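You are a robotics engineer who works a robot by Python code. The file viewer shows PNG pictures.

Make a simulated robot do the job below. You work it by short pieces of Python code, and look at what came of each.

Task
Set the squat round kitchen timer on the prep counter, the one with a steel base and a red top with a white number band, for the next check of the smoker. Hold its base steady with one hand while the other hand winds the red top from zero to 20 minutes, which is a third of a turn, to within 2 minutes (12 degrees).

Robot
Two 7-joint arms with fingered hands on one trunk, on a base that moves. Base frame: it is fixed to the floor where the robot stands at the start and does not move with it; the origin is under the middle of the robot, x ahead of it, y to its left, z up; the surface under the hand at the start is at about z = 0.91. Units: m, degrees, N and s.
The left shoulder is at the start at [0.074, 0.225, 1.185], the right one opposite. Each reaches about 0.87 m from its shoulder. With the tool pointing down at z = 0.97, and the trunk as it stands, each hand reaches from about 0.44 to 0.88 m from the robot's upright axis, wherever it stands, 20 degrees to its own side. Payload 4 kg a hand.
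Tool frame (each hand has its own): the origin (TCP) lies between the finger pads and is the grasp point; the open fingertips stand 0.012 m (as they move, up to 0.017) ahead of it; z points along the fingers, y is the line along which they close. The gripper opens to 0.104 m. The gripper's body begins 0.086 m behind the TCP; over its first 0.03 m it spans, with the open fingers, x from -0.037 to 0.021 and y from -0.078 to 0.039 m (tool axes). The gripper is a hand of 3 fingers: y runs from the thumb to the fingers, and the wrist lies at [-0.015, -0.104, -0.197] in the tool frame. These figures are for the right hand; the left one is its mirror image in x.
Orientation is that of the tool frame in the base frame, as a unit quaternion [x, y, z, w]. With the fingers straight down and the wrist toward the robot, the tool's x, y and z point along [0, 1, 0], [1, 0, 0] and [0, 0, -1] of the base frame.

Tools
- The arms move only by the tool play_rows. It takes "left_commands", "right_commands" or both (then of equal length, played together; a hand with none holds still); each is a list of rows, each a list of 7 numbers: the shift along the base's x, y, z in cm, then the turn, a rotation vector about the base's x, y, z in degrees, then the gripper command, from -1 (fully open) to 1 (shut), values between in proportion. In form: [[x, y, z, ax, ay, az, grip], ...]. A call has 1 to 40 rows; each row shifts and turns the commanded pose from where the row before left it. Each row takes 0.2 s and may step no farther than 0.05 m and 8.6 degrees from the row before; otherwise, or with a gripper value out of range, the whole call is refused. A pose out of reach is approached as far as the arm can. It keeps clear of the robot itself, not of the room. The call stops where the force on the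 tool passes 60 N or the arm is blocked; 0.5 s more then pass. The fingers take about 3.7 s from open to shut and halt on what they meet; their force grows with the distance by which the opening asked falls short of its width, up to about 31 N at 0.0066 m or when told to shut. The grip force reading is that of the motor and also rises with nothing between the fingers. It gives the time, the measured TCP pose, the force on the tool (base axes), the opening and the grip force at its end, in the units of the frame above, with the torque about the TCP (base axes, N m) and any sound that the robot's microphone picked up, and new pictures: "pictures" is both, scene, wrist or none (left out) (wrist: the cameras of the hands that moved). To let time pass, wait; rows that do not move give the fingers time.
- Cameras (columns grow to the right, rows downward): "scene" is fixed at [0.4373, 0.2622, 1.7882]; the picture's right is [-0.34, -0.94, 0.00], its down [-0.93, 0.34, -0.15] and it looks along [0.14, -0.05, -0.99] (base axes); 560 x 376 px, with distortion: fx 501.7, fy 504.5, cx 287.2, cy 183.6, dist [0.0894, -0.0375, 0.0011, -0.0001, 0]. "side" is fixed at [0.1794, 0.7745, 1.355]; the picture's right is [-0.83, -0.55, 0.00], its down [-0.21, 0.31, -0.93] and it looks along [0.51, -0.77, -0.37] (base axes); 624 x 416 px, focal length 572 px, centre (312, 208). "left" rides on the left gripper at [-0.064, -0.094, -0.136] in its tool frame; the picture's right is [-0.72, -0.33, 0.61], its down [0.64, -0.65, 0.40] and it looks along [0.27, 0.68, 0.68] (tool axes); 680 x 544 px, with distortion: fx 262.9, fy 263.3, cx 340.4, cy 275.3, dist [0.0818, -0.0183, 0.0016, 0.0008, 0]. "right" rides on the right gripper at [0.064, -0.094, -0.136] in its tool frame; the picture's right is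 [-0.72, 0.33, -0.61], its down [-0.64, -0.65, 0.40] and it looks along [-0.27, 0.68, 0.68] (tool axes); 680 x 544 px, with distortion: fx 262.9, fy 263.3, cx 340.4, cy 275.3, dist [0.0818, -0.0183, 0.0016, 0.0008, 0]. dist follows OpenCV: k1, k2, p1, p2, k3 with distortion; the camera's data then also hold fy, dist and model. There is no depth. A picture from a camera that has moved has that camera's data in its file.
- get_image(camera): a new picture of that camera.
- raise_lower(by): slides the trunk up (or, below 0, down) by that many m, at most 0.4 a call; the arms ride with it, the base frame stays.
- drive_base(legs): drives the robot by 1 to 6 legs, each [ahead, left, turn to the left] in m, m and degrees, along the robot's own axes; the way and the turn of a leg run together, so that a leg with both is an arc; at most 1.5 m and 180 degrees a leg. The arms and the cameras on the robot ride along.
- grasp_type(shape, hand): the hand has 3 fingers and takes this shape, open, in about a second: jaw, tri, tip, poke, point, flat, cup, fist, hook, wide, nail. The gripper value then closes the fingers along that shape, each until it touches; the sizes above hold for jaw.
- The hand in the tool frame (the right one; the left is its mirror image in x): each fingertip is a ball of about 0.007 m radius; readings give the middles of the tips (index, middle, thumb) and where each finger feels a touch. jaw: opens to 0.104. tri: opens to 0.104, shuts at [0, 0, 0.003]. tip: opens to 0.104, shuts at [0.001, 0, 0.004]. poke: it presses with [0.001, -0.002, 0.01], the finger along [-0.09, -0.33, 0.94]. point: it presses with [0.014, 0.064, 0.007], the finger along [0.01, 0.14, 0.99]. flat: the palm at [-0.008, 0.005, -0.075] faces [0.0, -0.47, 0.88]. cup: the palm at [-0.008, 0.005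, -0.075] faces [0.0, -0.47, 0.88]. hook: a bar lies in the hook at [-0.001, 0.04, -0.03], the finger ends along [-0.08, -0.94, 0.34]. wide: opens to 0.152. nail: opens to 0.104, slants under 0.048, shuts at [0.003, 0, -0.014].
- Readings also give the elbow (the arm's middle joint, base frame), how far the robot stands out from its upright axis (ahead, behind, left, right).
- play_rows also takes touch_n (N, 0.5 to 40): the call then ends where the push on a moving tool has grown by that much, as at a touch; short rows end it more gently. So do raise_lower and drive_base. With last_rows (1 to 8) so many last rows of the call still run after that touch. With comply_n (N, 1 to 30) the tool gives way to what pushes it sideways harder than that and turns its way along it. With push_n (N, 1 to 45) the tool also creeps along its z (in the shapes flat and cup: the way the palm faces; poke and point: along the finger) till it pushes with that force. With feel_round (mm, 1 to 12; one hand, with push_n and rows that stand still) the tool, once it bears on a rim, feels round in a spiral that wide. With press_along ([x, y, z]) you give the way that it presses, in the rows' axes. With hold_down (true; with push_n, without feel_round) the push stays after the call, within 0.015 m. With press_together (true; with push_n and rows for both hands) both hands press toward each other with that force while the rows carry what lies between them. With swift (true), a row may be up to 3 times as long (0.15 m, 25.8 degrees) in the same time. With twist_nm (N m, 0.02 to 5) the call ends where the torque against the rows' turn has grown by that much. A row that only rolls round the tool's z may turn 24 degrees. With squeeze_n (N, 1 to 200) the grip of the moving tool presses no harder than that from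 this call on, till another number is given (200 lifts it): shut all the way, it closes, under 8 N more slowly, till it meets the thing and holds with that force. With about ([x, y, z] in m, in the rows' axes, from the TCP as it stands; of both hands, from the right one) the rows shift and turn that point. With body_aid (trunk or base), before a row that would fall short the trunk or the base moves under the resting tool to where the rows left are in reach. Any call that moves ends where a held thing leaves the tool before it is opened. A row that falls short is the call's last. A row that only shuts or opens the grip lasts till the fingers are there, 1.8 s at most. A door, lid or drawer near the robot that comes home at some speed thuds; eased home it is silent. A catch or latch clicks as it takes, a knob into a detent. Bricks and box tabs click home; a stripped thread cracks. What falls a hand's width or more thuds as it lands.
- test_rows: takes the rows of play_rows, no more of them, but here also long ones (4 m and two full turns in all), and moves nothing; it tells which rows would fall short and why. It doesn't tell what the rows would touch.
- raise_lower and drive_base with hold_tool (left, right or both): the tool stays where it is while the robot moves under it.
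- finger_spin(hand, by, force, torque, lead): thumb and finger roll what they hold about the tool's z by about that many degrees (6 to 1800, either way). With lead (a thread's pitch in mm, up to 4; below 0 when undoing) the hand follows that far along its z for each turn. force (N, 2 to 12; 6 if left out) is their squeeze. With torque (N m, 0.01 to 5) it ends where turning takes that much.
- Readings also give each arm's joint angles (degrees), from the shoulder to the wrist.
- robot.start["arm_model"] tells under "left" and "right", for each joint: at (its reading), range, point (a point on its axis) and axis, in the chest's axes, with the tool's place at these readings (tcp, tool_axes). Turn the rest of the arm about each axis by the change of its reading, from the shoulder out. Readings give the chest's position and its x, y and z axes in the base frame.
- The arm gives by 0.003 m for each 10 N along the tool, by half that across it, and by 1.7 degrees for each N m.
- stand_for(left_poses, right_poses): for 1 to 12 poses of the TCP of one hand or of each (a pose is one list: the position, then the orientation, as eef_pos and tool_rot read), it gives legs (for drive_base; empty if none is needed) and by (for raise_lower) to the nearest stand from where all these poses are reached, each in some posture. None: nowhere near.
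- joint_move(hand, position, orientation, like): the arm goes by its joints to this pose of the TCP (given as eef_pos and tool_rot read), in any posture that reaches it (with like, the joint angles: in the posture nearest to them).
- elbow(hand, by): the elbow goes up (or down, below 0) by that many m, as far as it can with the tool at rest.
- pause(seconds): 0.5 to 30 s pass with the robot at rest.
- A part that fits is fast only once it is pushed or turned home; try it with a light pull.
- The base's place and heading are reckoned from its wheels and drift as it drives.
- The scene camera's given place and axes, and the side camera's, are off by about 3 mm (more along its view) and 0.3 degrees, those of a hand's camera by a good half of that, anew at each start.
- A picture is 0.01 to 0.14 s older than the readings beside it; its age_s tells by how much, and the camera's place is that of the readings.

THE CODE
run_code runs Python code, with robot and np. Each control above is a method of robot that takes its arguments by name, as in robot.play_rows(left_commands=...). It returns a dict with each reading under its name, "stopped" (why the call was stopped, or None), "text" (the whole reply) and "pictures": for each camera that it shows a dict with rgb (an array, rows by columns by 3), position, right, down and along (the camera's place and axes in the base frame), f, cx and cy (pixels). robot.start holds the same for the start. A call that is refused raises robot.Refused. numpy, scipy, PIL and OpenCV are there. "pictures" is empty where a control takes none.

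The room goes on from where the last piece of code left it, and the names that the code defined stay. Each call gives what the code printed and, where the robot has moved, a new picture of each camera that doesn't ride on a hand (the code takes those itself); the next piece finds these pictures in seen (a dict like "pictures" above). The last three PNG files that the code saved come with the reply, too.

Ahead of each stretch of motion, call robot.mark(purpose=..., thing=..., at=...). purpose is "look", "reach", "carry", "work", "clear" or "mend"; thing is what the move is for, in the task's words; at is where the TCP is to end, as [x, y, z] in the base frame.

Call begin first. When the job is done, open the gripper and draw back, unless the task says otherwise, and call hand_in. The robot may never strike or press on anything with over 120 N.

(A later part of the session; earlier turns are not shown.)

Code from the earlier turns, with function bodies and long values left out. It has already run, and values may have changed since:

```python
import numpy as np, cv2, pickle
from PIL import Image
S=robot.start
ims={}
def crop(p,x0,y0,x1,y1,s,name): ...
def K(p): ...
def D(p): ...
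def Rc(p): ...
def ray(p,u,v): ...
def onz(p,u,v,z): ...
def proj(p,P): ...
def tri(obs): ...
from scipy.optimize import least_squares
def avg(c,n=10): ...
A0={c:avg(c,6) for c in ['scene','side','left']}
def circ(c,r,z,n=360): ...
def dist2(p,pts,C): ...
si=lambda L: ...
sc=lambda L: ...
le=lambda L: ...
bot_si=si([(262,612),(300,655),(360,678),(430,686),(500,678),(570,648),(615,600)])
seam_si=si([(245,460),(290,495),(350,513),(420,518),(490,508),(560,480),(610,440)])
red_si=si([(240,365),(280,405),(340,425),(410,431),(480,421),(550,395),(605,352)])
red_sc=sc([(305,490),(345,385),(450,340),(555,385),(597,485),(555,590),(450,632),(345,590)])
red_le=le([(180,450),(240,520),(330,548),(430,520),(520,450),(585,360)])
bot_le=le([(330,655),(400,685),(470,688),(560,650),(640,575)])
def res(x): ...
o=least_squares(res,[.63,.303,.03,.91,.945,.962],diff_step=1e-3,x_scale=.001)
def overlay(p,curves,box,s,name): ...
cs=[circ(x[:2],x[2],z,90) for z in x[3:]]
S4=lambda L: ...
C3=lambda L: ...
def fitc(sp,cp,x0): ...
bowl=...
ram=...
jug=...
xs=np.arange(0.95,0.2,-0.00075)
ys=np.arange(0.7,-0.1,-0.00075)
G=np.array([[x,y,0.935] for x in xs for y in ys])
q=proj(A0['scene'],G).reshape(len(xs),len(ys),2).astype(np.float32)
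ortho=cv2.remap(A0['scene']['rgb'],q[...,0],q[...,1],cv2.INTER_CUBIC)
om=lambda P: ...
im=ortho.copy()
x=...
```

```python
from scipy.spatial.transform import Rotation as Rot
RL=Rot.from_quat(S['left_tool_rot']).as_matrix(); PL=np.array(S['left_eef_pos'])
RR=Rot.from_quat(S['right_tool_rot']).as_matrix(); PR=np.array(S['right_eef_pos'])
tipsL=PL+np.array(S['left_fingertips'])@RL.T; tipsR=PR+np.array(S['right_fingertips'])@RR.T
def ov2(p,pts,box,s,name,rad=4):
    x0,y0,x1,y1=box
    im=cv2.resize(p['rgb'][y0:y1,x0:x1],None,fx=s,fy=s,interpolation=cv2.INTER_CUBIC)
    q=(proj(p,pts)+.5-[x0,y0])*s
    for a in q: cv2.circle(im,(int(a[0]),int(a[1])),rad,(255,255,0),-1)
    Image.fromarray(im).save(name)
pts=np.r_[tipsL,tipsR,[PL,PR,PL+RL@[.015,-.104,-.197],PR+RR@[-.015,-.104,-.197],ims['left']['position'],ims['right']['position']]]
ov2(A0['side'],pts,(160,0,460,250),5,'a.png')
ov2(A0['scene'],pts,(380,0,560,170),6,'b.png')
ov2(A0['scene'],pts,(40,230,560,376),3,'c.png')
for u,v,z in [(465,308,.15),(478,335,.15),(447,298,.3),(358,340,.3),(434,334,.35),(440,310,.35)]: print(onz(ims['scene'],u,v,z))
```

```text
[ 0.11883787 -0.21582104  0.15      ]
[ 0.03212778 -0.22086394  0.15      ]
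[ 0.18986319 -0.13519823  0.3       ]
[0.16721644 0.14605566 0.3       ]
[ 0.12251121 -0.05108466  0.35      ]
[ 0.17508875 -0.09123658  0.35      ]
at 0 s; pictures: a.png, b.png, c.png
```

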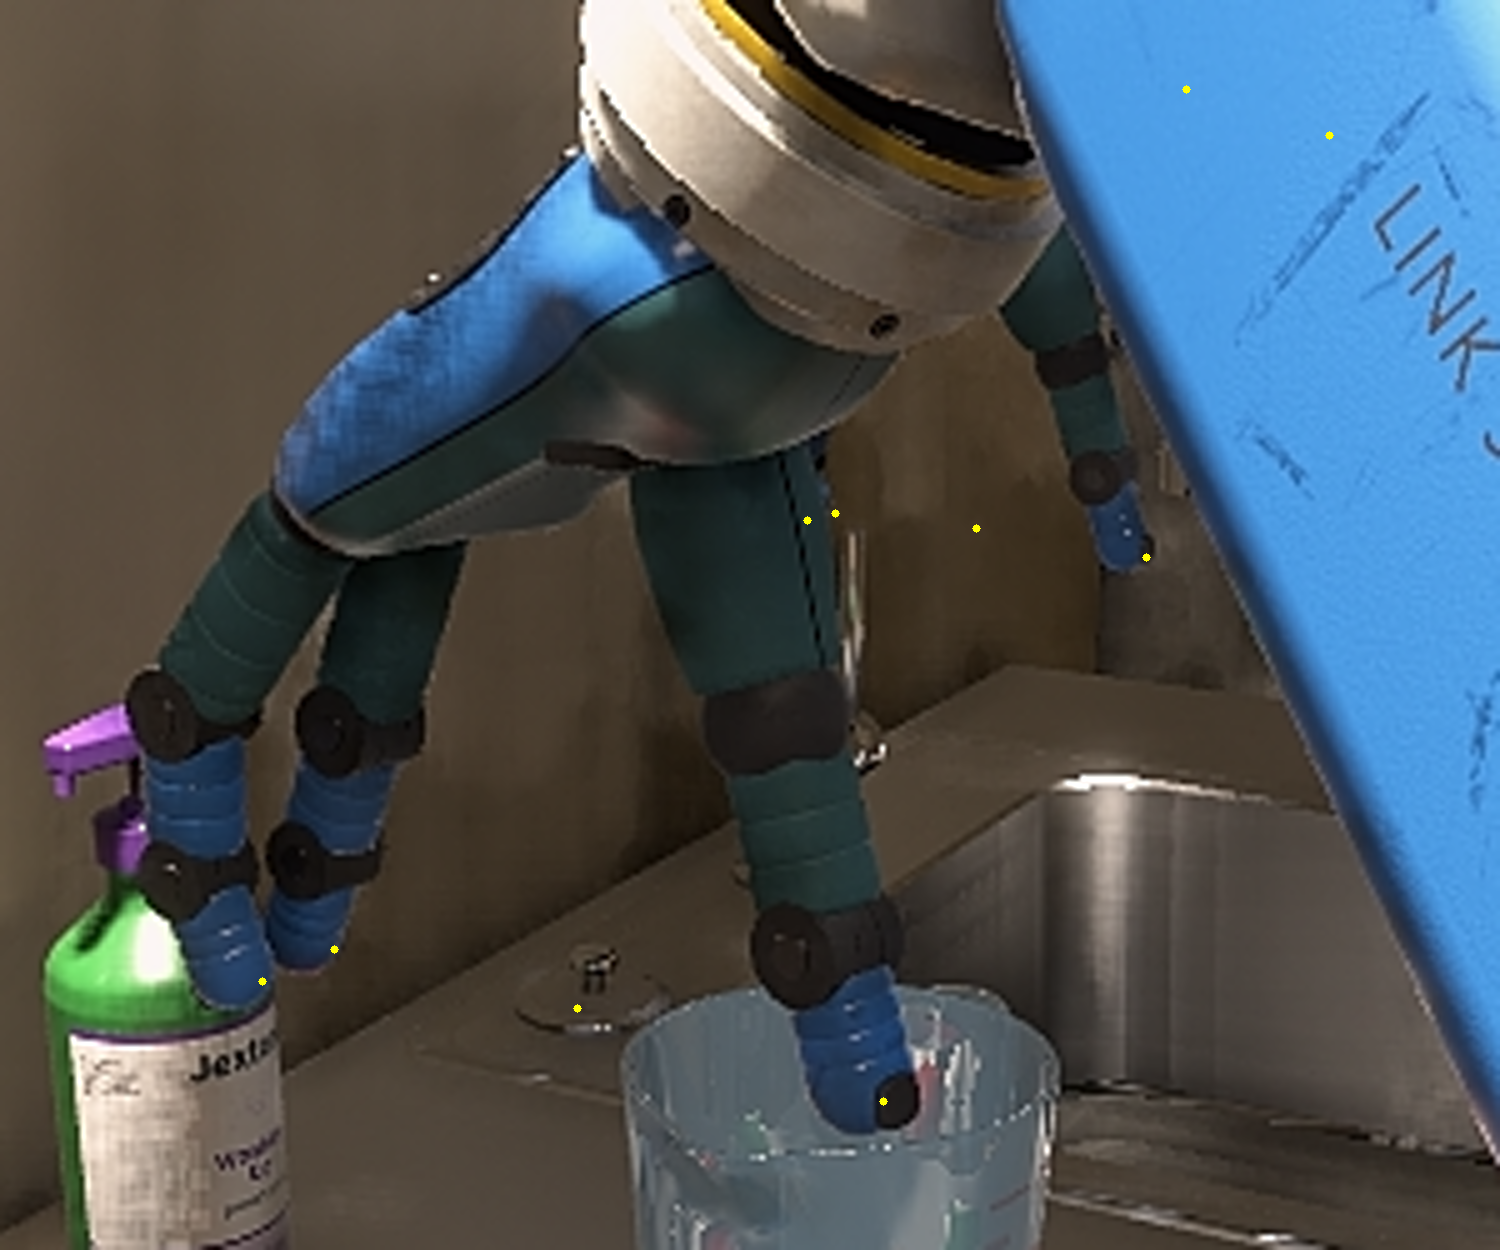

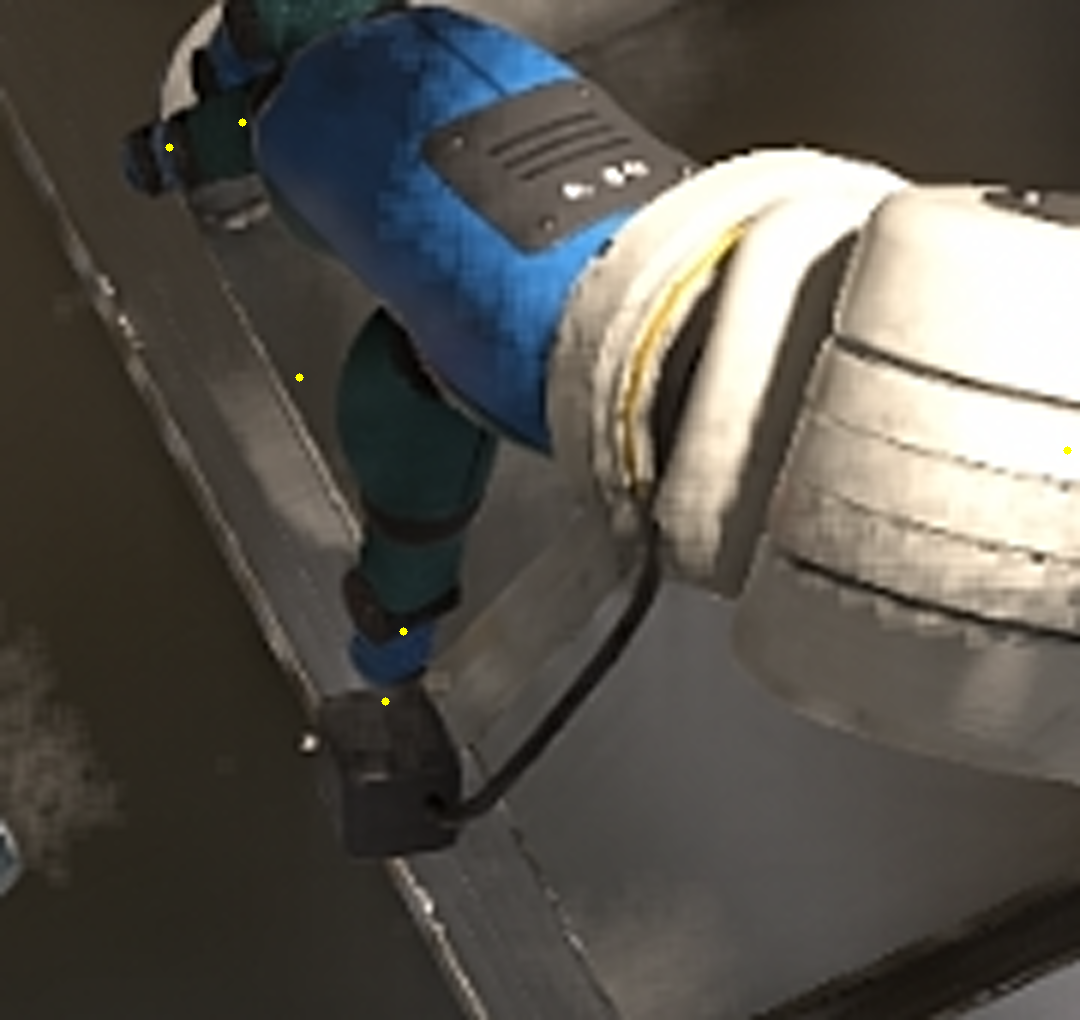

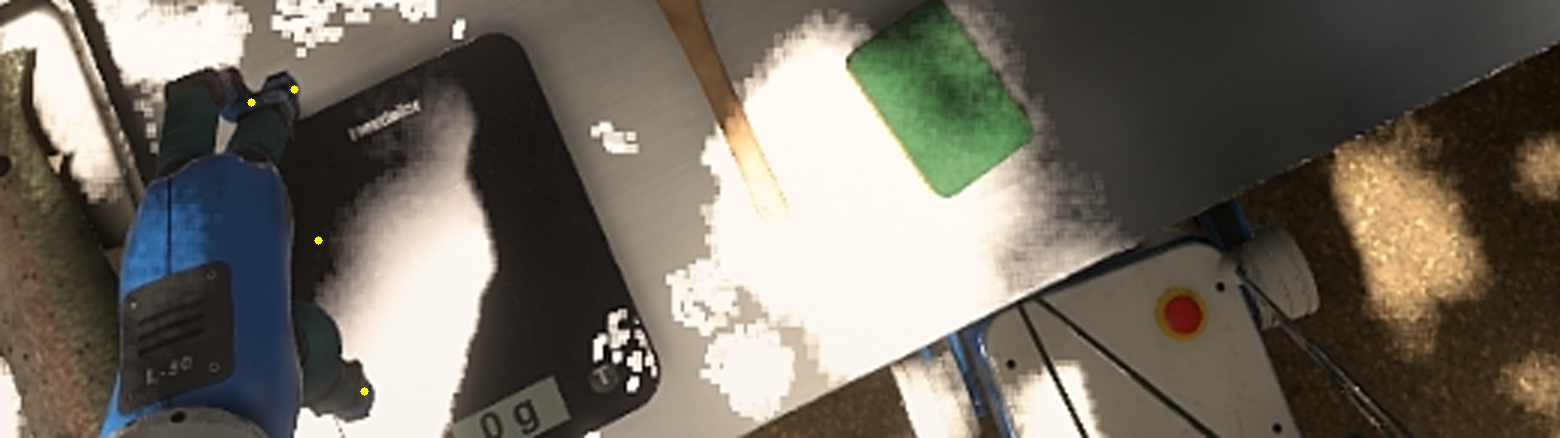

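```python
def adj(p,d):
    q=dict(p); R=Rot.from_rotvec(d[3:]).as_matrix()
    q['position']=p['position']+d[:3]
    for k in('right','down','along'): q[k]=R@p[k]
    return q
def sdist(p,pts,c,r,z):
    # radial miss in plane z, scaled to px
    q=proj(p,circ(c,r,z,240)); out=[]
    for x in pts:
        i=np.argmin(np.linalg.norm(q-x,axis=1)); t=q[(i+1)%240]-q[i-1]; t/=np.linalg.norm(t)
        out.append(t[0]*(x-q[i])[1]-t[1]*(x-q[i])[0])
    return np.array(out)
f5=lambda u,v:np.array([160+u/5-.5,v/5-.5])
known_side=[(tipsL[1],f5(232,972)),(tipsL[0],f5(302,938)),(tipsL[2],f5(860,1088)),(tipsR[2],f5(1123,548))]
known_scene=[(tipsL[2],np.array([40+355/3-.5,230+402/3-.5])),(tipsL[1],np.array([40+240/3-.5,230+107/3-.5])),(tipsR[2],np.array([380+390/6-.5,646/6-.5]))]
bs=S4([(103,940),(170,840),(300,778),(420,767),(530,805),(572,880),(500,985),(380,1035),(240,1043),(130,1000)]);bc=C3([(328,540),(365,450),(445,419),(525,448),(562,530),(530,610),(445,647),(362,612)])
rs=S4([(352,665),(400,612),(500,588),(590,608),(617,650),(570,705),(470,725),(380,705)]);rc=C3([(558,320),(580,265),(635,245),(690,270),(707,320),(685,375),(632,395),(578,372)])
js=S4([(938,370),(985,325),(1200,315),(1270,340),(1290,375),(1240,425),(1130,443)]);jc=C3([(853,470),(890,400),(970,372),(1050,398),(1092,490),(1060,572),(970,612),(900,588)])
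def resB(x):
    ps,pc,pl=adj(ims['side'],x[6:12]),adj(ims['scene'],x[12:18]),adj(ims['left'],x[18:24])
    c=x[:2];r=x[2]
    o=[sdist(ps,bot_si,c,r,x[3]),sdist(ps,seam_si,c,r,x[4]),sdist(ps,red_si,c,r,x[5]),sdist(pc,red_sc,c,r,x[5]),sdist(pl,red_le,c,r,x[5]),sdist(pl,bot_le,c,r,x[3])]
    o=[a/.6 for a in o]
    for P,q in known_side: o.append((proj(ps,P)[0]-q)/1)
    for P,q in known_scene: o.append((proj(pc,P)[0]-q)/1.5)
    for k,(a,b) in enumerate([(bs,bc),(rs,rc),(js,jc)]):
        y=x[24+4*k:28+4*k]; o+= [sdist(ps,a,y[:2],y[2],y[3])/1.5,sdist(pc,b,y[:2],y[2],y[3])/1.5]
    sg=np.r_[[.003]*3,[np.radians(.3)]*3]
    o+=[x[6:12]/sg,x[12:18]/sg,x[18:24]/sg/.6,[(x[3]-.91)/.005]]
    return np.concatenate(o)
x0=np.r_[o.x if len(o.x)==6 else o.x[:6],np.zeros(18),bowl,ram,jug]
ob=least_squares(resB,x0,x_scale=.001); xb=ob.x
np.set_printoptions(precision=4,suppress=True,linewidth=160)
print(xb[:6]);print(xb[6:24].reshape(3,6));print(xb[24:].reshape(3,4));print(np.round(ob.fun,1))
print(np.sqrt(np.diag(np.linalg.inv(ob.jac.T@ob.jac)))[:6])
dside,dscene=xb[6:12],xb[12:18]
ps=adj(A0['side'],dside); pc=adj(A0['scene'],dscene)
# finger joints in left tool frame, from side + left cam
def ontool(p,q,xt):
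    d=RL.T@ray(p,*q); o=RL.T@(p['position']-PL); return o+d*(xt-o[0])/d[0]
for n,q,xt in [('midDIP',f5(200,875),.013),('midPIP',f5(195,715),.016),('midMCP',f5(320,520),.016),('idxDIP',f5(325,855),-.009),('idxPIP',f5(360,725),-.012),('idxMCP',f5(410,540),-.012),('thIP',f5(828,950),-.002),('thMCP',f5(778,720),-.005),('thCMC',f5(725,460),-.008)]:
    print(n,ontool(ps,q,xt))
crop(A0['left'],200,190,440,470,4,'a.png')
```

```text
[0.6309 0.297  0.0306 0.9136 0.9452 0.9616]
[[-0.0005 -0.0025 -0.0012  0.002   0.0026 -0.0054]
 [ 0.001  -0.0017 -0.0006 -0.004   0.      0.0004]
 [-0.0007 -0.0005  0.     -0.0002  0.0005 -0.0006]]
[[0.6476 0.4261 0.0643 0.9647]
 [0.7314 0.292  0.0448 0.9537]
 [0.5567 0.1581 0.0602 1.0559]]
[-0.6 -0.7 -0.6  0.1  0.6  0.4 -0.4  1.   0.  -0.3 -0.2 -0.1 -0.2  0.6 -0.1  0.   0.   0.3  0.1 -0.1  0.4 -0.   0.7  0.7 -0.2 -0.2  0.4  0.2  0.3 -0.7 -0.8
  1.2  0.4 -1.3 -0.6 -0.9  0.2  1.1  0.2 -0.5  0.4 -0.3  0.8  0.1 -0.6  0.3  0.5 -0.5 -0.3 -0.8  0.3  0.4 -0.4 -0.3  0.1  0.5  1.3  1.  -0.4 -0.3  1.1  0.9
  0.2 -0.1 -0.4  0.  -0.5 -0.7 -0.4  0.  -0.3 -1.1  0.6  1.2  1.   0.1  0.1  1.3  0.7 -0.  -1.  -0.3 -0.3 -0.4 -0.8 -0.  -0.2 -0.6 -0.   0.2  0.1  0.4 -0.3
  0.3  0.2 -0.4  0.1 -0.2  0.4 -0.2 -0.3  0.2  0.1 -0.2 -0.8 -0.4  0.4  0.5 -1.   0.3 -0.6 -0.2 -0.8  0.   0.1 -0.4 -0.3  0.  -0.1  0.1 -0.2  0.7]
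[0.0013 0.0011 0.0003 0.0018 0.0016 0.0015]
midDIP [ 0.013   0.0626 -0.0127]
midPIP [ 0.016   0.0579 -0.0416]
midMCP [ 0.016   0.0285 -0.0765]
idxDIP [-0.009   0.0547 -0.0115]
idxPIP [-0.012   0.0477 -0.0349]
idxMCP [-0.012   0.0349 -0.0677]
thIP [-0.002  -0.0515 -0.0178]
thMCP [-0.005  -0.0405 -0.051 ]
thCMC [-0.008  -0.0293 -0.0877]
at 0 s; pictures: a.png
```

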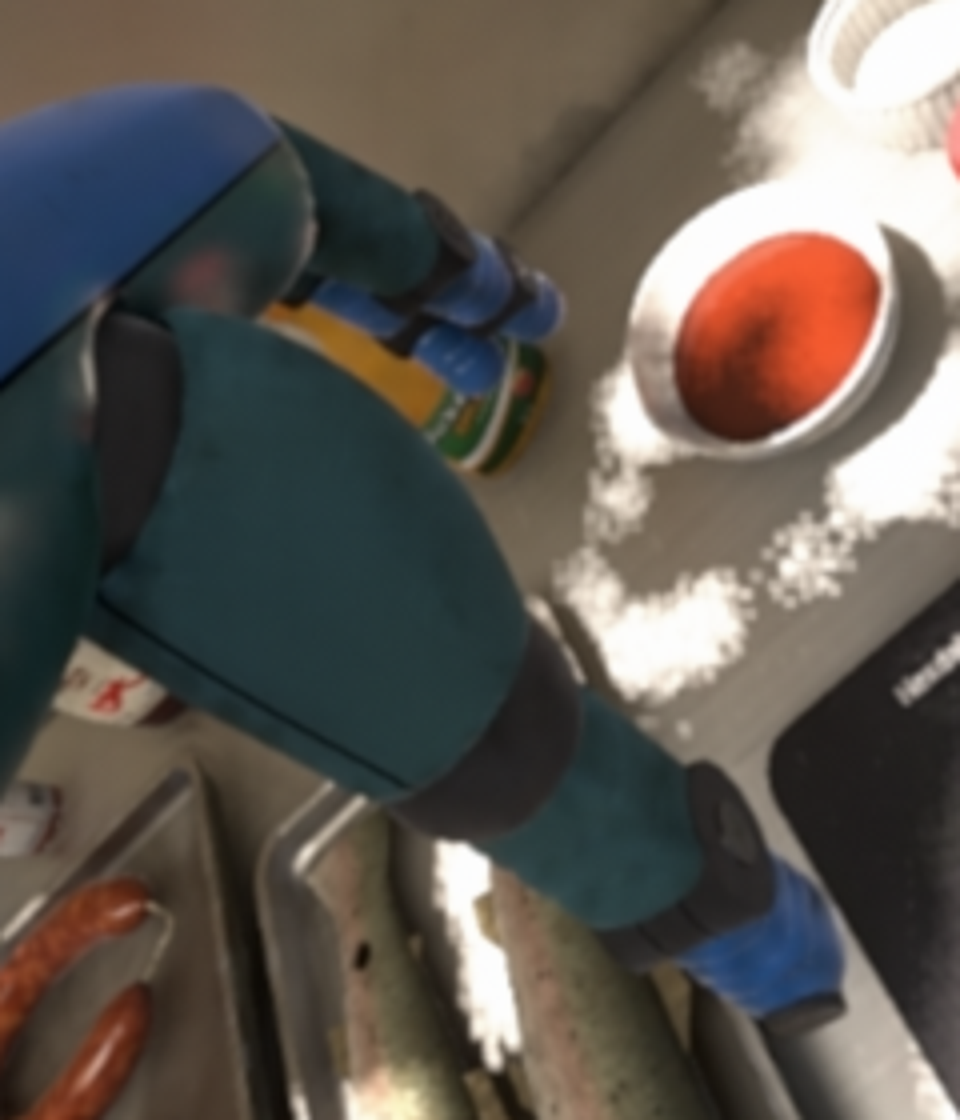

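```python
TC=xb[:2].copy(); TR=xb[2]; bowl,ram,jug=xb[24:].reshape(3,4)
def Rhold(a,t,roll=0):   # right hand, x up, thumb on the left
    a,t=np.radians([a,t])
    z=np.array([np.cos(a)*np.cos(t),np.sin(a)*np.cos(t),-np.sin(t)]); y=np.array([np.sin(a),-np.cos(a),0]); x=np.cross(y,z)
    return Rot.from_rotvec(np.radians(-roll)*np.array([np.cos(a),np.sin(a),0])).as_matrix()@np.c_[x,y,z]
def Rtop(w):   # thumb/wrist at azimuth w
    w=np.radians(w); y=-np.array([np.cos(w),np.sin(w),0]); z=np.array([0,0,-1.]); return np.c_[np.cross(y,z),y,z]
Q=lambda R:list(Rot.from_matrix(R).as_quat())
print(Rhold(12,25,4))
rp=[[*TC,.935]+Q(Rhold(12,26,3))]
lp=[[*TC,.962]+Q(Rtop(w)) for w in (241,211,181,151,121)]
r=robot.stand_for(left_poses=lp,right_poses=rp); print(r['text'])
AM=S['arm_model']
def fk(h,q):
    m=AM[h]; R=np.eye(3); t=np.zeros(3); pts=[]
    for i in range(7):
        p=np.array(m['point'][i]); a=np.array(m['axis'][i]); pts.append(R@p+t)
        Ri=Rot.from_rotvec(a/np.linalg.norm(a)*np.radians(q[i]-m['at'][i])).as_matrix()
        t=t+R@(p-Ri@p); R=R@Ri
    return R@np.array(m['tcp'])+t, R@np.array(m['tool_axes']).T, np.array(pts)
def ik(h,P,R,chest,q0,yaw=0,w=2e-5):
    Rz=Rot.from_euler('z',yaw,degrees=True).as_matrix()
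    lo,hi=np.array(AM[h]['range']).T
    def f(q):
        p,r,_=fk(h,q); return np.r_[Rz@p+chest-P,0.2*Rot.from_matrix(Rz@r@R.T).as_rotvec(),w*(q-q0)]
    o=least_squares(f,np.clip(q0,lo+.1,hi-.1),bounds=(lo,hi)); return o.x,np.linalg.norm(o.fun[:6]),fk(h,o.x)[2]@Rz.T+chest
from scipy.spatial.transform import Slerp
def follow(h,P0,R0,P1,R1,chest,q,n=10,yaw=0):
    sl=Slerp([0,1],Rot.from_matrix([R0,R1]))
    for s in np.linspace(0,1,n+1)[1:]:
        q,e,pts=ik(h,P0+(np.array(P1)-P0)*s,sl(s).as_matrix(),chest,q,yaw)
    return q,e,pts
ch0=np.array(S['chest position'])
for dy in (.12,.18,.24):
  for dz in (0,.06):
    d=np.array([-.098*dy,dy,dz]); ch=ch0+d
    q,e,pts=follow('right',PR+d,RR,[*TC,.935],Rhold(12,26,3),ch,np.array(S['right_joint angles']))
    print(dy,dz,'R',q.round(0),round(e,4),pts[3],pts[5])
    q,e,pts=follow('left',PL+d,RL,[*TC,.962],Rtop(241),ch,np.array(S['left_joint angles']))
    print('   L0',q.round(0),round(e,4),pts[3],pts[5])
    q,e,pts=follow('left',np.array([*TC,.962]),Rtop(241),[*TC,.962],Rtop(121),ch,q)
    print('   L1',q.round(0),round(e,4),pts[3],pts[5])
```

```text
[[ 0.4002  0.2074  0.8926]
 [ 0.1497 -0.9758  0.1596]
 [ 0.9041  0.0698 -0.4216]]
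legs: [[0.0, 0.15, 0.0]]
by: -0.2
0.12 0 R [ 68. -17. -69.  45. -12. -99. 172.] 0.0 [0.3128 0.0699 1.0583] [0.4285 0.3644 1.0023]
   L0 [  63.   36.  -50.   87.   34. -115.  104.] 0.0 [0.364  0.4558 1.104 ] [0.567  0.2129 1.1592]
   L1 [ 55.  53. -42.  84.  89. -67. -27.] 0.0 [0.3109 0.5465 1.1122] [0.59   0.3943 1.1592]
0.12 0.06 R [ 58. -23. -60.  35. -29. -90. 172.] 0.0059 [0.2793 0.0827 1.0859] [0.4264 0.357  1.0059]
   L0 [  54.   30.  -45.   84.   22. -112.  100.] 0.0 [0.3457 0.4401 1.1077] [0.567  0.2129 1.1592]
   L1 [ 49.  49. -41.  81.  84. -64. -31.] 0.0 [0.3033 0.5377 1.1367] [0.59   0.3943 1.1592]
0.18 0 R [  65.   -4.  -73.   64.   -9. -104.  172.] 0.0 [0.3386 0.0591 1.0466] [0.4285 0.3644 1.0023]
   L0 [  70.   29.  -56.   80.   38. -114.  109.] 0.0 [0.3773 0.4694 1.1203] [0.567  0.2129 1.1592]
   L1 [ 61.  49. -49.  83.  87. -63. -21.] 0.0 [0.3297 0.5792 1.1226] [0.59   0.3943 1.1592]
0.18 0.06 R [ 56.  -9. -68.  54. -21. -97. 172.] 0.0 [0.3047 0.0749 1.0665] [0.4285 0.3644 1.0023]
   L0 [  60.   23.  -49.   77.   23. -113.  104.] 0.0 [0.3586 0.4543 1.1201] [0.567  0.2129 1.1592]
   L1 [ 54.  44. -47.  80.  82. -61. -24.] 0.0 [0.3214 0.5699 1.1425] [0.59   0.3943 1.1592]
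0.24 0 R [  62.    7.  -73.   77.   -8. -106.  171.] 0.0 [0.3448 0.0564 1.0396] [0.4285 0.3644 1.0023]
   L0 [  75.   21.  -60.   70.   39. -113.  112.] 0.0 [0.3819 0.4743 1.1331] [0.567  0.2129 1.1592]
   L1 [ 65.  42. -54.  80.  84. -61. -15.] 0.0 [0.3471 0.6024 1.128 ] [0.59   0.3943 1.1592]
0.24 0.06 R [ 54.   3. -72.  69. -18. -99. 172.] 0.0 [0.3167 0.0687 1.06  ] [0.4285 0.3644 1.0023]
   L0 [  67.   16.  -55.   67.   28. -111.  109.] 0.0 [0.3669 0.4638 1.142 ] [0.567  0.2129 1.1592]
   L1 [ 60.  39. -54.  77.  80. -57. -18.] 0.0 [0.3397 0.5958 1.1536] [0.59   0.3943 1.1592]
at 0 s; pictures: scene, side
```

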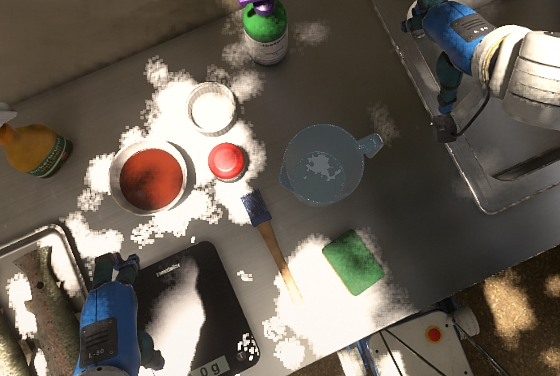

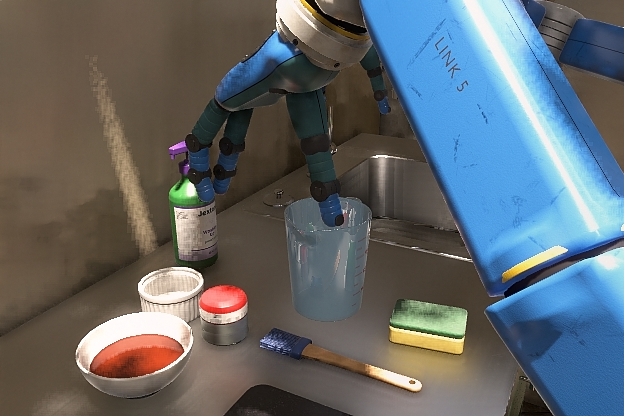

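```python
def ik_el(h,P,R,chest,q0,ez):
    def f(q):
        p,r,pts=fk(h,q); return np.r_[p+chest-P,0.2*Rot.from_matrix(r@R.T).as_rotvec(),0.1*(pts[3][2]+chest[2]-ez)]
    o=least_squares(f,q0,method='lm'); return o.x,np.linalg.norm(o.fun[:6]),fk(h,o.x)[2]+chest
# wrist housing half-length
_,_,pts=fk('right',S['right_joint angles']); W=PR+RR@[-.015,-.104,-.197]; ax=np.array(AM['right']['axis'][5])
for s in(-.06,-.05,-.04,.03,.04,.05,.06): print(s,(proj(pc,W+ax*s)[0]+.5-[380,0])*6)
for dy,dz in [(.2,0),(.3,0),(.3,.05),(.4,0)]:
    ch=ch0+[-.098*dy,dy,dz]
    for a,t,ro in [(12,25,4),(22,25,4),(22,25,0),(22,30,4)]:
        s=''
        for ez in (1.04,1.08,1.14):
            q,e,pts=ik_el('right',np.array([*TC,.932]),Rhold(a,t,ro),ch,np.array([62,7,-73,77,-8,-106,171.]),ez)
            s+=' | %s'%(q.round(0).astype(int))
        print(dy,dz,a,t,ro,s,pts[5].round(3))
    for w in (250,240,130):
        s=''
        for ez in (1.14,1.2,1.26):
            q,e,pts=ik_el('left',np.array([*TC,.962]),Rtop(w),ch,np.array([70,29,-56,80,38,-100,109. if w>200 else -20]),ez)
            s+=' | %s %.3f'%(q.round(0).astype(int),e)
        print('   L',w,s)
r=robot.test_rows(right_commands=[[0,5,0,0,0,0,-1]]); print(r)
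```

```text
-0.06 [902.3973 862.9864]
-0.05 [925.1296 800.2073]
-0.04 [948.3989 736.161 ]
0.03 [1127.8923  248.0138]
0.04 [1156.1295  171.9172]
0.05 [1185.0679   94.0516]
0.06 [1214.7226   14.3556]
0.2 0 12 25 4  | [  63    0  -74   68  -10 -105  172] | [  72    1  -85   68    5 -105  181] | [  85    1 -101   68   27 -102  195] [0.427 0.365 0.994]
0.2 0 22 25 4  | [ 62   7 -76  79 -10 -99 170] | [ 71   9 -86  79   2 -99 179] | [  83    8 -100   79   19  -97  192] [0.418 0.329 0.994]
0.2 0 22 25 0  | [ 62   8 -75  80  -8 -98 172] | [ 70  10 -84  80   3 -98 181] | [ 83   9 -98  80  20 -95 193] [0.42  0.324 1.002]
0.2 0 22 30 4  | [ 62   7 -73  78  -8 -99 164] | [  71    8  -82   78    4 -100  173] | [ 83   9 -96  78  21 -97 186] [0.424 0.332 1.01 ]
   L 250  | [  75   25  -61   71   44 -116  119] 0.000 | [  86   29  -80   72   64 -106  127] 0.000 | [  99   29 -101   72   81  -93  131] 0.000
   L 240  | [  74   28  -62   77   43 -112  112] 0.000 | [  85   32  -80   78   60 -102  120] 0.000 | [ 97  33 -99  78  76 -90 125] 0.000
   L 130  | [ 64  50 -56  86  82 -58  -4] 0.000 | [ 77  55 -76  87  93 -46  -4] 0.000 | [ 91  55 -98  87 108 -34  -7] 0.000
0.3 0 12 25 4  | [  60   17  -75   86   -9 -105  172] | [  68   19  -84   87    3 -106  181] | [  80   19  -99   87   19 -103  194] [0.427 0.365 0.994]
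0.3 0 22 25 4  | [ 58  24 -75  94 -11 -96 169] | [ 66  25 -84  94  -2 -97 178] | [ 78  25 -98  94  11 -96 191] [0.418 0.329 0.994]
0.3 0 22 25 0  | [ 58  25 -74  95  -8 -95 171] | [ 66  26 -83  95   0 -96 179] | [ 78  26 -97  95  12 -94 192] [0.42  0.324 1.002]
0.3 0 22 30 4  | [ 58  23 -72  94  -7 -97 164] | [ 66  25 -81  94   2 -98 172] | [ 78  26 -95  94  15 -96 185] [0.424 0.332 1.01 ]
   L 250  | [  80    5  -55   48   34 -114  115] 0.000 | [  92   10  -83   49   67 -104  124] 0.000 | [ 106    8 -115   48  101  -88  126] 0.000
   L 240  | [  79   10  -59   57   37 -111  110] 0.000 | [  91   15  -82   58   63 -101  119] 0.000 | [ 104   14 -106   57   88  -87  123] 0.000
   L 130  | [ 71  37 -60  79  75 -58   4] 0.000 | [ 82  41 -79  79  88 -46   6] 0.000 | [ 95  41 -99  79 104 -33   4] 0.000
0.3 0.05 12 25 4  | [ 50  13 -69  80 -21 -99 169] | [  59   15  -81   80   -8 -101  179] | [  72   16  -97   80   11 -101  193] [0.427 0.365 0.994]
0.3 0.05 22 25 4  | [ 48  19 -70  87 -21 -90 166] | [ 57  22 -81  87 -11 -93 176] | [ 70  22 -96  87   3 -94 189] [0.418 0.329 0.994]
0.3 0.05 22 25 0  | [ 48  20 -69  89 -19 -89 168] | [ 57  23 -79  89  -9 -92 177] | [ 70  23 -95  89   4 -92 191] [0.42  0.324 1.002]
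0.3 0.05 22 30 4  | [ 48  19 -67  88 -18 -92 160] | [ 57  22 -78  88  -8 -94 170] | [ 70  23 -93  88   6 -94 183] [0.424 0.332 1.01 ]
   L 250  | [  71   -2  -40   45   11 -112  108] 0.000 | [  83    6  -74   45   52 -104  122] 0.000 | [  97    6 -106   45   87  -90  127] 0.000
   L 240  | [  70    5  -50   54   21 -109  106] 0.000 | [  82   11  -75   55   51 -101  117] 0.000 | [  95   12 -100   55   77  -89  123] 0.000
   L 130  | [ 63  32 -54  77  67 -59   0] 0.000 | [ 74  37 -73  77  80 -46   5] 0.000 | [ 86  39 -93  77  94 -34   6] 0.000
0.4 0 12 25 4  | [  54   33  -71   98  -10 -100  170] | [  62   35  -81   98   -2 -101  179] | [ 75  35 -97  98  11 -99 192] [0.427 0.365 0.994]
0.4 0 22 25 4  | [ 51  38 -70 103 -12 -89 167] | [ 59  41 -80 103  -6 -90 175] | [ 73  41 -96 103   4 -90 188] [0.418 0.329 0.994]
0.4 0 22 25 0  | [ 50  39 -68 104 -10 -87 168] | [ 59  42 -78 104  -4 -88 177] | [ 72  43 -94 104   5 -88 189] [0.42  0.324 1.002]
0.4 0 22 30 4  | [ 51  38 -67 103  -8 -90 161] | [ 59  41 -77 103  -1 -91 169] | [ 72  42 -93 103   8 -90 182] [0.424 0.332 1.01 ]
   L 250  | [ 96 -15 -72  11  55 -96 112] 0.020 | [ 99 -15 -94  11  78 -94 113] 0.020 | [ 104  -16 -139   13  126  -89  113] 0.020
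   L 240  | [ 90 -24  26  14 -49 -95  94] 0.008 | [ 100  -15 -109   12   93  -89  105] 0.008 | [ 107  -17 -152   16  139  -83  105] 0.009
   L 130  | [ 76  21 -60  64  71 -58   6] 0.000 | [ 88  25 -81  64  89 -46   9] 0.000 | [ 100   24 -104   64  112  -32    5] 0.000
{'stopped': None, 'text': 'every row is in reach\nright fingertips at the last pose, as now bent (base frame): [[0.669, 0.062, 1.171], [0.67, 0.045, 1.17], [0.552, 0.056, 1.172]]', 'every row is in reach': '', 'right fingertips at the last pose, as now bent (base frame)': [[0.669, 0.062, 1.171], [0.67, 0.045, 1.17], [0.552, 0.056, 1.172]], 'pictures': {}}
at 0 s; pictures: scene, side
```

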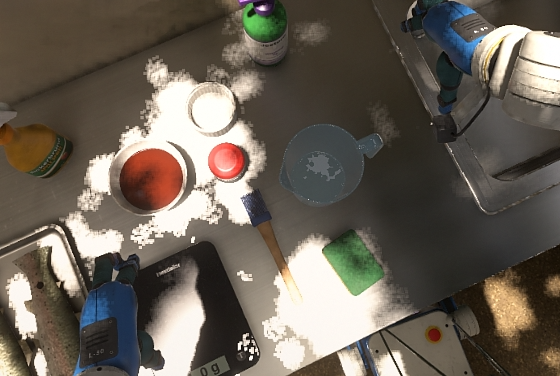

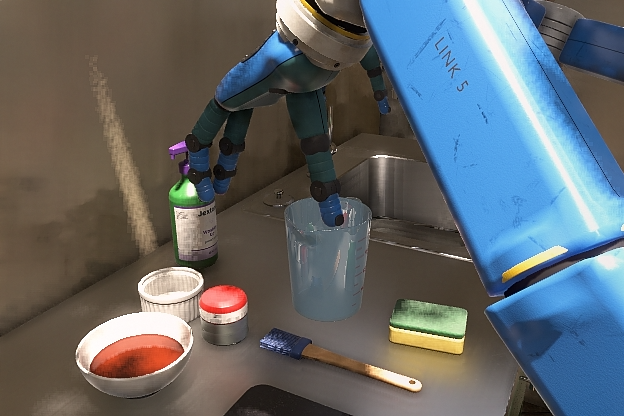

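```python
l4=lambda u,v:np.array([200+u/4-.5,190+v/4-.5])
for n,a,b in [('idxtip',f5(302,938),l4(530,303)),('midtip',f5(232,972),l4(468,358)),('thtip',f5(860,1088),l4(790,965)),('idxDIP',f5(325,855),l4(493,287)),('idxPIP',f5(360,725),l4(420,258)),('midDIP',f5(200,875),l4(420,325)),('midPIP',f5(195,715),l4(320,270)),('thIP',f5(828,950),l4(700,865)),('thMCP',f5(778,720),l4(490,720)),('idxMCP',f5(410,540),l4(290,190))]:
    X,e=tri([(ps,*a),(ims['left'],*b)]); print(n,RL.T@(X-PL),e)
```

```text
idxtip [-0.0066  0.0598  0.0031] [array([-0.7, -0.9]), array([1. , 0.7])]
midtip [0.0112 0.0599 0.0034] [array([-1.1, -1.3]), array([1.4, 1. ])]
thtip [ 0.0008 -0.0599  0.002 ] [array([1. , 0.4]), array([-1.4, -1.3])]
idxDIP [-0.0075  0.0536 -0.0125] [array([-0.3, -0.4]), array([0.5, 0.3])]
idxPIP [-0.0081  0.0442 -0.0362] [array([0.1, 0.2]), array([-0.2, -0.1])]
midDIP [ 0.0117  0.0634 -0.0115] [array([0.5, 0.8]), array([-0.8, -0.6])]
midPIP [ 0.0114  0.0616 -0.0387] [array([0.9, 1.6]), array([-1.7, -1.2])]
thIP [-0.0029 -0.0516 -0.0172] [array([0.8, 0.5]), array([-1.3, -1.1])]
thMCP [-0.0047 -0.0411 -0.0509] [array([0.4, 0.3]), array([-0.7, -0.6])]
idxMCP [-0.0105  0.0333 -0.0677] [array([0.3, 0.6]), array([-0.7, -0.5])]
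at 0 s; pictures: none, as the robot has not moved
```

```python
def hand(h,g):
    s=(0.104-g)/(0.104-0.061)
    mix=lambda a,b:np.array(a)*(1-s)+np.array(b)*s
    ch={'idx':[([-.0065,g/2+.007,.0036],.007),(mix([-.0075,.0536,-.0125],[-.0075,.042,-.012]),.008),(mix([-.008,.044,-.036],[-.008,.043,-.036]),.009),([-.009,.026,-.078],.01)],
        'mid':[([.0105,g/2+.007,.004],.007),(mix([.0117,.063,-.0115],[.0117,.048,-.009]),.008),(mix([.0114,.0616,-.039],[.0114,.056,-.036]),.009),([.012,.03,-.08],.01)],
        'th':[([0,-g/2-.0075,.0025],.0075),(mix([-.003,-.0516,-.017],[-.003,-.038,-.018]),.009),(mix([-.005,-.041,-.051],[-.005,-.035,-.051]),.01),([-.008,-.028,-.09],.015)],
        'palm':[([.002,.022,-.09],.022),([.008,-.03,-.118],.032)],
        'cam':[([-.066,-.1,-.142],.018),([-.068,-.106,-.15],.018)],
        'wrist':[([.015,-.075,-.158],.045),([.015,-.104,-.197],.052)]}
    P=[];r=[];nm=[]
    for k,c in ch.items():
        for (a,ra),(b,rb) in zip(c[:-1],c[1:]):
            for u in np.linspace(0,1,6): P.append(np.array(a)*(1-u)+np.array(b)*u); r.append(ra*(1-u)+rb*u); nm.append(k)
    for u in np.linspace(0,2*np.pi,24,endpoint=False):
        P.append(np.array([.015,-.058,-.137])+.036*(np.cos(u)*np.array([1,0,0])+np.sin(u)*np.array([0,.8,-.6]))); r.append(.008); nm.append('flange')
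    P=np.array(P)
    if h=='right': P[:,0]*=-1
    return P,np.array(r),np.array(nm)
def place(h,g,P,R):
    p,r,n=hand(h,g); return np.array(P)+p@R.T,r,n
def gap(A,B):
    d=np.linalg.norm(A[0][:,None]-B[0][None],axis=2)-A[1][:,None]-B[1][None]; i,j=np.unravel_index(d.argmin(),d.shape); return round(d[i,j]*1000,1),str(A[2][i]),str(B[2][j])
ZC=0.9125
def room():
    P=[];n=[]
    def add(p,k): P.extend(p); n.extend([k]*len(p))
    for u in np.linspace(0,1,8): add(circ(bowl,.03+(bowl[2]-.03)*u**.5,ZC+(bowl[3]-ZC)*u,60),'bowl'); add(circ(ram,ram[2],ZC+(ram[3]+.002-ZC)*u,40),'ram')
    for u in np.linspace(0,1,16): add(circ(jug,.048+(jug[2]-.048)*u,ZC+(jug[3]-ZC)*u,50),'jug'); add(circ([.81,.162],.036,ZC+.2*u,20),'soap')
    add([[.557,.218+.014*u,jug[3]] for u in np.linspace(0,1,4)],'spout')
    def box(x0,x1,y0,y1,z,k): add([[x,y,z] for x in np.arange(x0,x1,.008) for y in np.arange(y0,y1,.008)],k)
    box(.513,.577,.258,.3,.926,'brush'); box(.365,.515,.258,.283,.924,'brush'); box(.31,.52,.355,.52,.933,'scale'); box(.35,.455,.115,.198,.945,'sponge')
    return np.array(P),np.zeros(len(P)),np.array(n)
RM=room()
def sub(A,names): m=np.isin(A[2],names); return A[0][m],A[1][m],A[2][m]
def holdpose(a,t,ro,clear=.003,short=0):
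    R=Rhold(a,t,ro); p,r,n=place('right',.061,[0,0,0],R)
    tips=np.array([p[n==k][0] for k in('idx','mid','th')]); mid=(tips[0]+tips[1])/4+tips[2]/2
    z=ZC+clear-np.min(p[:,2]-r)
    return np.r_[TC-mid[:2]-short*np.array([np.cos(np.radians(a)),np.sin(np.radians(a))]),z],R
for a in (16,):
  for t in (24,28,32):
    for ro in (0,4,8):
        P,R=holdpose(a,t,ro); H=place('right',.061,P,R)
        s=''
        for w0 in (220,235,245,255):
            s+=' %d:%s'%(w0,min(gap(H,place('left',.061,[*TC,.9625],Rtop(w))) for w in np.arange(w0,w0-125,-4)))
        q,e,pts=ik_el('right',P,R,ch0+[-.022,.22,0],np.array([62,7,-73,77,-8,-106,171.]),1.06)
        print(a,t,ro,P.round(4),q[5:].round(0),gap(place('right',.085,P,R),RM),gap(sub(H,['wrist','flange']),RM),s)
```

```text
16 24 0 [0.6285 0.296  0.9337] [-103.  179.] (np.float64(13.4), 'wrist', 'scale') (np.float64(13.4), 'wrist', 'scale')  220:(np.float64(-3.4), 'th', 'th') 235:(np.float64(-3.3), 'th', 'th') 245:(np.float64(-3.4), 'th', 'th') 255:(np.float64(-3.3), 'th', 'th')
16 24 4 [0.6285 0.2962 0.9311] [-104.  177.] (np.float64(4.0), 'wrist', 'scale') (np.float64(4.0), 'wrist', 'scale')  220:(np.float64(-3.1), 'idx', 'idx') 235:(np.float64(0.4), 'idx', 'idx') 245:(np.float64(-1.9), 'idx', 'th') 255:(np.float64(-3.5), 'idx', 'th')
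16 24 8 [0.6285 0.2963 0.9293] [-105.  176.] (np.float64(-5.1), 'wrist', 'scale') (np.float64(-5.1), 'wrist', 'scale')  220:(np.float64(-4.5), 'idx', 'idx') 235:(np.float64(-1.2), 'idx', 'th') 245:(np.float64(-4.0), 'idx', 'th') 255:(np.float64(-5.4), 'idx', 'th')
16 28 0 [0.6287 0.2961 0.9336] [-103.  175.] (np.float64(19.5), 'palm', 'jug') (np.float64(20.8), 'flange', 'scale')  220:(np.float64(-5.3), 'th', 'th') 235:(np.float64(-5.3), 'th', 'th') 245:(np.float64(-5.2), 'th', 'th') 255:(np.float64(-5.3), 'th', 'th')
16 28 4 [0.6287 0.2962 0.931 ] [-104.  173.] (np.float64(13.5), 'wrist', 'scale') (np.float64(13.5), 'wrist', 'scale')  220:(np.float64(-4.6), 'idx', 'idx') 235:(np.float64(-1.1), 'idx', 'th') 245:(np.float64(-2.9), 'idx', 'th') 255:(np.float64(-4.8), 'idx', 'th')
16 28 8 [0.6286 0.2964 0.9295] [-105.  171.] (np.float64(5.2), 'wrist', 'scale') (np.float64(5.2), 'wrist', 'scale')  220:(np.float64(-6.3), 'idx', 'idx') 235:(np.float64(-3.2), 'idx', 'th') 245:(np.float64(-5.2), 'idx', 'th') 255:(np.float64(-7.0), 'idx', 'th')
16 32 0 [0.6289 0.2961 0.9335] [-104.  170.] (np.float64(20.0), 'palm', 'jug') (np.float64(27.6), 'flange', 'scale')  220:(np.float64(-7.0), 'th', 'th') 235:(np.float64(-7.0), 'th', 'th') 245:(np.float64(-7.0), 'th', 'th') 255:(np.float64(-7.0), 'th', 'th')
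16 32 4 [0.6288 0.2963 0.9309] [-105.  169.] (np.float64(19.6), 'flange', 'scale') (np.float64(19.6), 'flange', 'scale')  220:(np.float64(-5.9), 'idx', 'idx') 235:(np.float64(-3.1), 'th', 'th') 245:(np.float64(-3.5), 'idx', 'th') 255:(np.float64(-6.0), 'idx', 'th')
16 32 8 [0.6288 0.2965 0.9296] [-106.  167.] (np.float64(12.9), 'flange', 'scale') (np.float64(12.9), 'flange', 'scale')  220:(np.float64(-7.9), 'idx', 'idx') 235:(np.float64(-4.9), 'idx', 'th') 245:(np.float64(-5.8), 'idx', 'th') 255:(np.float64(-8.3), 'idx', 'th')
at 0 s; pictures: none, as the robot has not moved
```

```python
def bez(C,s):
    C=[np.array(c,float) for c in C]
    while len(C)>1: C=[a*(1-s)+b*s for a,b in zip(C[:-1],C[1:])]
    return C[0]
def rows_of(poses,grips):
    out=[]
    for (P0,R0),(P1,R1),g in zip(poses[:-1],poses[1:],grips):
        out.append([*map(float,(P1-P0)*100),*map(float,np.degrees(Rot.from_matrix(R1@R0.T).as_rotvec())),float(g)])
    return out
def path(C,R0,R1,n,ease=True,rp=1.0):
    sl=Slerp([0,1],Rot.from_matrix([R0,R1])); u=np.linspace(0,1,n+1)
    s=0.5*u+0.5*(3*u**2-2*u**3) if ease else u
    return [(bez(C,k),sl(min(1,k**rp)).as_matrix()) for k in s]
gcmd=lambda g:1-2*g/0.104
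A_,T_,RO=14,27,4
PH,RH=holdpose(A_,T_,RO,clear=.003,short=.003); print(PH)
H=place('right',.061,PH,RH)
for zt in(.9625,.965):
  print(zt,[(w0,min(gap(H,place('left',.061,[*TC,zt],Rtop(w))) for w in np.arange(w0,w0-125,-4))) for w0 in (222,228,234,240)])
print('top-room',min(gap(RM,place('left',.061,[*TC,.965],Rtop(w))) for w in np.arange(232,105,-4)),gap(RM,place('left',.085,[*TC,.965],Rtop(232))),gap(H,place('left',.08,[*TC,.965],Rtop(232))))
print('cams',min(gap(sub(H,['cam','wrist','flange']),place('left',.061,[*TC,.965],Rtop(w))) for w in np.arange(232,105,-4)))
print('top-jug',min(gap(sub(RM,['jug','spout']),place('left',.061,[*TC,.965],Rtop(w))) for w in np.arange(232,105,-4)))
PP=PH+[-.035,.012,.05]; RP=Rhold(8,33,RO)
for dy in(.15,.18,.22,.26):
    d=np.array([-.098*dy,dy,0])
    p1=path([PR+d,[.56,.30,1.19],[.555,.335,1.06],PP],RR,RP,18); p2=path([PP,PH+[-.012,.002,.02],PH],RP,RH,6)
    pp=p1+p2[1:]
    if dy==.22:
        q=np.array(S['right_joint angles'])
        for P,R in pp:
            q,e,pts=ik('right',P,R,ch0+d,q); Hh=place('right',.09,P,R)
            tm=(np.r_[circ(TC,TR,.92,40),circ(TC,TR,.935,40),circ(TC,TR,.95,40),circ(TC,TR,.964,40),circ(TC,.022,.973,40)],np.zeros(200),np.array(['t']*200))
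            print(P.round(3),q.round(0),round(e,4),pts[3].round(3),gap(Hh,RM),gap(Hh,tm))
    rr=rows_of(pp,[gcmd(.09)]*30)
    lp=path([PL+d,[.6,.4,1.2],[*TC,1.1],[*TC,.965]],RL,Rtop(232),8)+[(np.array([*TC,.965]),Rtop(w)) for w in np.linspace(232,108,7)[1:]]
    lr=rows_of(lp,[gcmd(.08)]*30)
    z=[0,0,0,0,0,0,-.7]
    print(dy,robot.test_rows(right_commands=rr+[z]*len(lr),left_commands=[z]*len(rr)+lr)['text'])
```

```text
[0.6257 0.2956 0.931 ]
0.9625 [(222, (np.float64(-2.0), 'idx', 'idx')), (228, (np.float64(-0.3), 'idx', 'idx')), (234, (np.float64(1.1), 'idx', 'th')), (240, (np.float64(-1.2), 'idx', 'th'))]
0.965 [(222, (np.float64(0.1), 'idx', 'idx')), (228, (np.float64(1.9), 'idx', 'idx')), (234, (np.float64(1.3), 'idx', 'th')), (240, (np.float64(-0.2), 'idx', 'th'))]
top-room (np.float64(9.2), 'ram', 'mid') (np.float64(8.9), 'bowl', 'mid') (np.float64(-7.4), 'idx', 'th')
cams (np.float64(30.6), 'cam', 'cam')
top-jug (np.float64(18.6), 'spout', 'flange')
0.15 every row is in reach
left fingertips at the last pose, as now bent (base frame): [[0.657, 0.089, 0.963], [0.674, 0.093, 0.962], [0.627, 0.202, 0.964]]
right fingertips at the last pose, as now bent (base frame): [[0.658, 0.09, 0.94], [0.652, 0.087, 0.925], [0.626, 0.202, 0.927]]
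0.18 right hand would fall short: row 16, 17, 18, 19 (row 16: joint 6, 7 at its end (1 is at the shoulder); short by 0.005 m and 2.0 degrees; another posture of the arm reaches the last pose; with body_aid the robot looks for a place from which the rows are in reach)
left fingertips at the last pose, as now bent (base frame): [[0.66, 0.059, 0.963], [0.677, 0.063, 0.962], [0.63, 0.172, 0.964]]
right fingertips at the last pose, as now bent (base frame): [[0.661, 0.06, 0.94], [0.655, 0.056, 0.925], [0.629, 0.172, 0.927]]
[0.591 0.226 1.173] [ 93.  37. -56.  90.  63. -96.  67.] 0.0 [ 0.378 -0.071  1.263] (np.float64(107.5), 'th', 'jug') (np.float64(193.8), 'idx', 't')
[0.588 0.233 1.174] [ 93.  37. -56.  91.  62. -97.  71.] 0.0 [ 0.379 -0.068  1.262] (np.float64(108.8), 'th', 'jug') (np.float64(195.3), 'idx', 't')
[0.584 0.242 1.174] [ 93.  36. -56.  93.  60. -98.  76.] 0.0 [ 0.38  -0.065  1.261] (np.float64(109.4), 'th', 'spout') (np.float64(196.2), 'idx', 't')
[0.581 0.251 1.173] [ 93.  35. -56.  95.  58. -99.  82.] 0.0 [ 0.381 -0.06   1.259] (np.float64(109.5), 'th', 'spout') (np.float64(195.9), 'idx', 't')
[0.577 0.261 1.169] [  93.   34.  -57.   97.   55. -100.   89.] 0.0 [ 0.383 -0.054  1.256] (np.float64(109.5), 'th', 'spout') (np.float64(193.1), 'mid', 't')
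[0.574 0.271 1.163] [  92.   32.  -58.   98.   51. -101.   96.] 0.0 [ 0.385 -0.046  1.25 ] (np.float64(109.3), 'th', 'spout') (np.float64(187.2), 'mid', 't')
[0.571 0.281 1.154] [  92.   30.  -59.  100.   48. -103.  104.] 0.0 [ 0.387 -0.037  1.243] (np.float64(106.0), 'mid', 'jug') (np.float64(178.7), 'mid', 't')
[0.568 0.29  1.143] [  91.   28.  -61.  101.   43. -106.  112.] 0.0 [ 0.389 -0.027  1.233] (np.float64(97.4), 'mid', 'jug') (np.float64(167.5), 'mid', 't')
[0.567 0.298 1.129] [  89.   26.  -63.  101.   39. -108.  119.] 0.0 [ 0.391 -0.015  1.221] (np.float64(86.7), 'mid', 'jug') (np.float64(153.7), 'mid', 't')
[0.566 0.305 1.113] [  88.   23.  -65.  101.   35. -110.  127.] 0.0 [ 0.392 -0.003  1.208] (np.float64(74.7), 'mid', 'spout') (np.float64(137.9), 'mid', 't')
[0.566 0.31  1.096] [  86.   20.  -67.  100.   31. -113.  134.] 0.0 [0.391 0.009 1.193] (np.float64(61.5), 'mid', 'spout') (np.float64(120.5), 'mid', 't')
[0.567 0.314 1.078] [  85.   17.  -69.   99.   26. -115.  141.] 0.0 [0.39  0.021 1.177] (np.float64(47.6), 'mid', 'spout') (np.float64(102.3), 'mid', 't')
[0.569 0.316 1.06 ] [  86.   16.  -74.   96.   27. -115.  151.] 0.0 [0.389 0.032 1.178] (np.float64(33.0), 'mid', 'spout') (np.float64(84.2), 'mid', 't')
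[0.572 0.317 1.042] [  87.   14.  -78.   94.   28. -115.  160.] 0.0 [0.388 0.044 1.179] (np.float64(18.3), 'mid', 'spout') (np.float64(66.9), 'mid', 't')
[0.576 0.316 1.026] [  87.   12.  -81.   91.   29. -115.  167.] 0.0 [0.386 0.055 1.177] (np.float64(11.2), 'mid', 'spout') (np.float64(51.4), 'mid', 't')
[0.58  0.315 1.011] [  86.   10.  -83.   87.   28. -115.  172.] 0.0027 [0.384 0.062 1.165] (np.float64(18.4), 'mid', 'spout') (np.float64(38.9), 'mid', 't')
[0.584 0.313 0.999] [  82.    8.  -81.   84.   22. -115.  172.] 0.0097 [0.379 0.063 1.14 ] (np.float64(23.7), 'mid', 'jug') (np.float64(30.2), 'mid', 't')
[0.587 0.31  0.989] [  77.    7.  -78.   82.   16. -115.  172.] 0.0139 [0.373 0.065 1.116] (np.float64(22.6), 'mid', 'jug') (np.float64(22.7), 'mid', 't')
[0.591 0.308 0.981] [  74.    5.  -76.   79.   10. -115.  172.] 0.0157 [0.366 0.068 1.096] (np.float64(21.5), 'th', 'bowl') (np.float64(19.1), 'mid', 't')
[0.596 0.305 0.974] [  72.    5.  -76.   79.    7. -115.  172.] 0.0091 [0.363 0.067 1.087] (np.float64(18.3), 'th', 'bowl') (np.float64(15.4), 'mid', 't')
[0.603 0.302 0.964] [  70.    4.  -76.   78.    4. -115.  172.] 0.0 [0.36  0.065 1.078] (np.float64(16.9), 'th', 'bowl') (np.float64(10.2), 'idx', 't')
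[0.611 0.3   0.954] [  69.    5.  -76.   78.    1. -112.  172.] 0.0 [0.357 0.06  1.069] (np.float64(19.1), 'th', 'bowl') (np.float64(9.5), 'idx', 't')
[0.618 0.297 0.944] [  67.    5.  -76.   77.   -1. -109.  172.] 0.0 [0.354 0.054 1.06 ] (np.float64(20.8), 'mid', 'jug') (np.float64(11.1), 'idx', 't')
[0.623 0.296 0.936] [  65.    6.  -76.   76.   -4. -107.  172.] 0.0 [0.351 0.051 1.053] (np.float64(13.3), 'flange', 'scale') (np.float64(11.6), 'idx', 't')
[0.626 0.296 0.931] [  64.    6.  -76.   76.   -6. -106.  172.] 0.0 [0.349 0.048 1.047] (np.float64(9.3), 'wrist', 'scale') (np.float64(11.9), 'idx', 't')
0.22 right hand would fall short: row 16, 17, 18, 19 (row 16: joint 6, 7 at its end (1 is at the shoulder); short by 0.012 m and 5.0 degrees; another posture of the arm reaches the last pose; with body_aid the robot looks for a place from which the rows are in reach)
left fingertips at the last pose, as now bent (base frame): [[0.664, 0.019, 0.963], [0.681, 0.023, 0.962], [0.634, 0.132, 0.964]]
right fingertips at the last pose, as now bent (base frame): [[0.665, 0.02, 0.94], [0.659, 0.016, 0.925], [0.633, 0.132, 0.927]]
0.26 right hand would fall short: row 16, 17, 18, 19, 20 (row 16: joint 6, 7 at its end (1 is at the shoulder); short by 0.011 m and 5.0 degrees; another posture of the arm reaches the last pose; with body_aid the robot looks for a place from which the rows are in reach)
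left fingertips at the last pose, as now bent (base frame): [[0.668, -0.021, 0.963], [0.684, -0.017, 0.962], [0.637, 0.092, 0.964]]
right fingertips at the last pose, as now bent (base frame): [[0.669, -0.02, 0.94], [0.662, -0.023, 0.925], [0.637, 0.092, 0.927]]
at 0 s; pictures: scene, side
```

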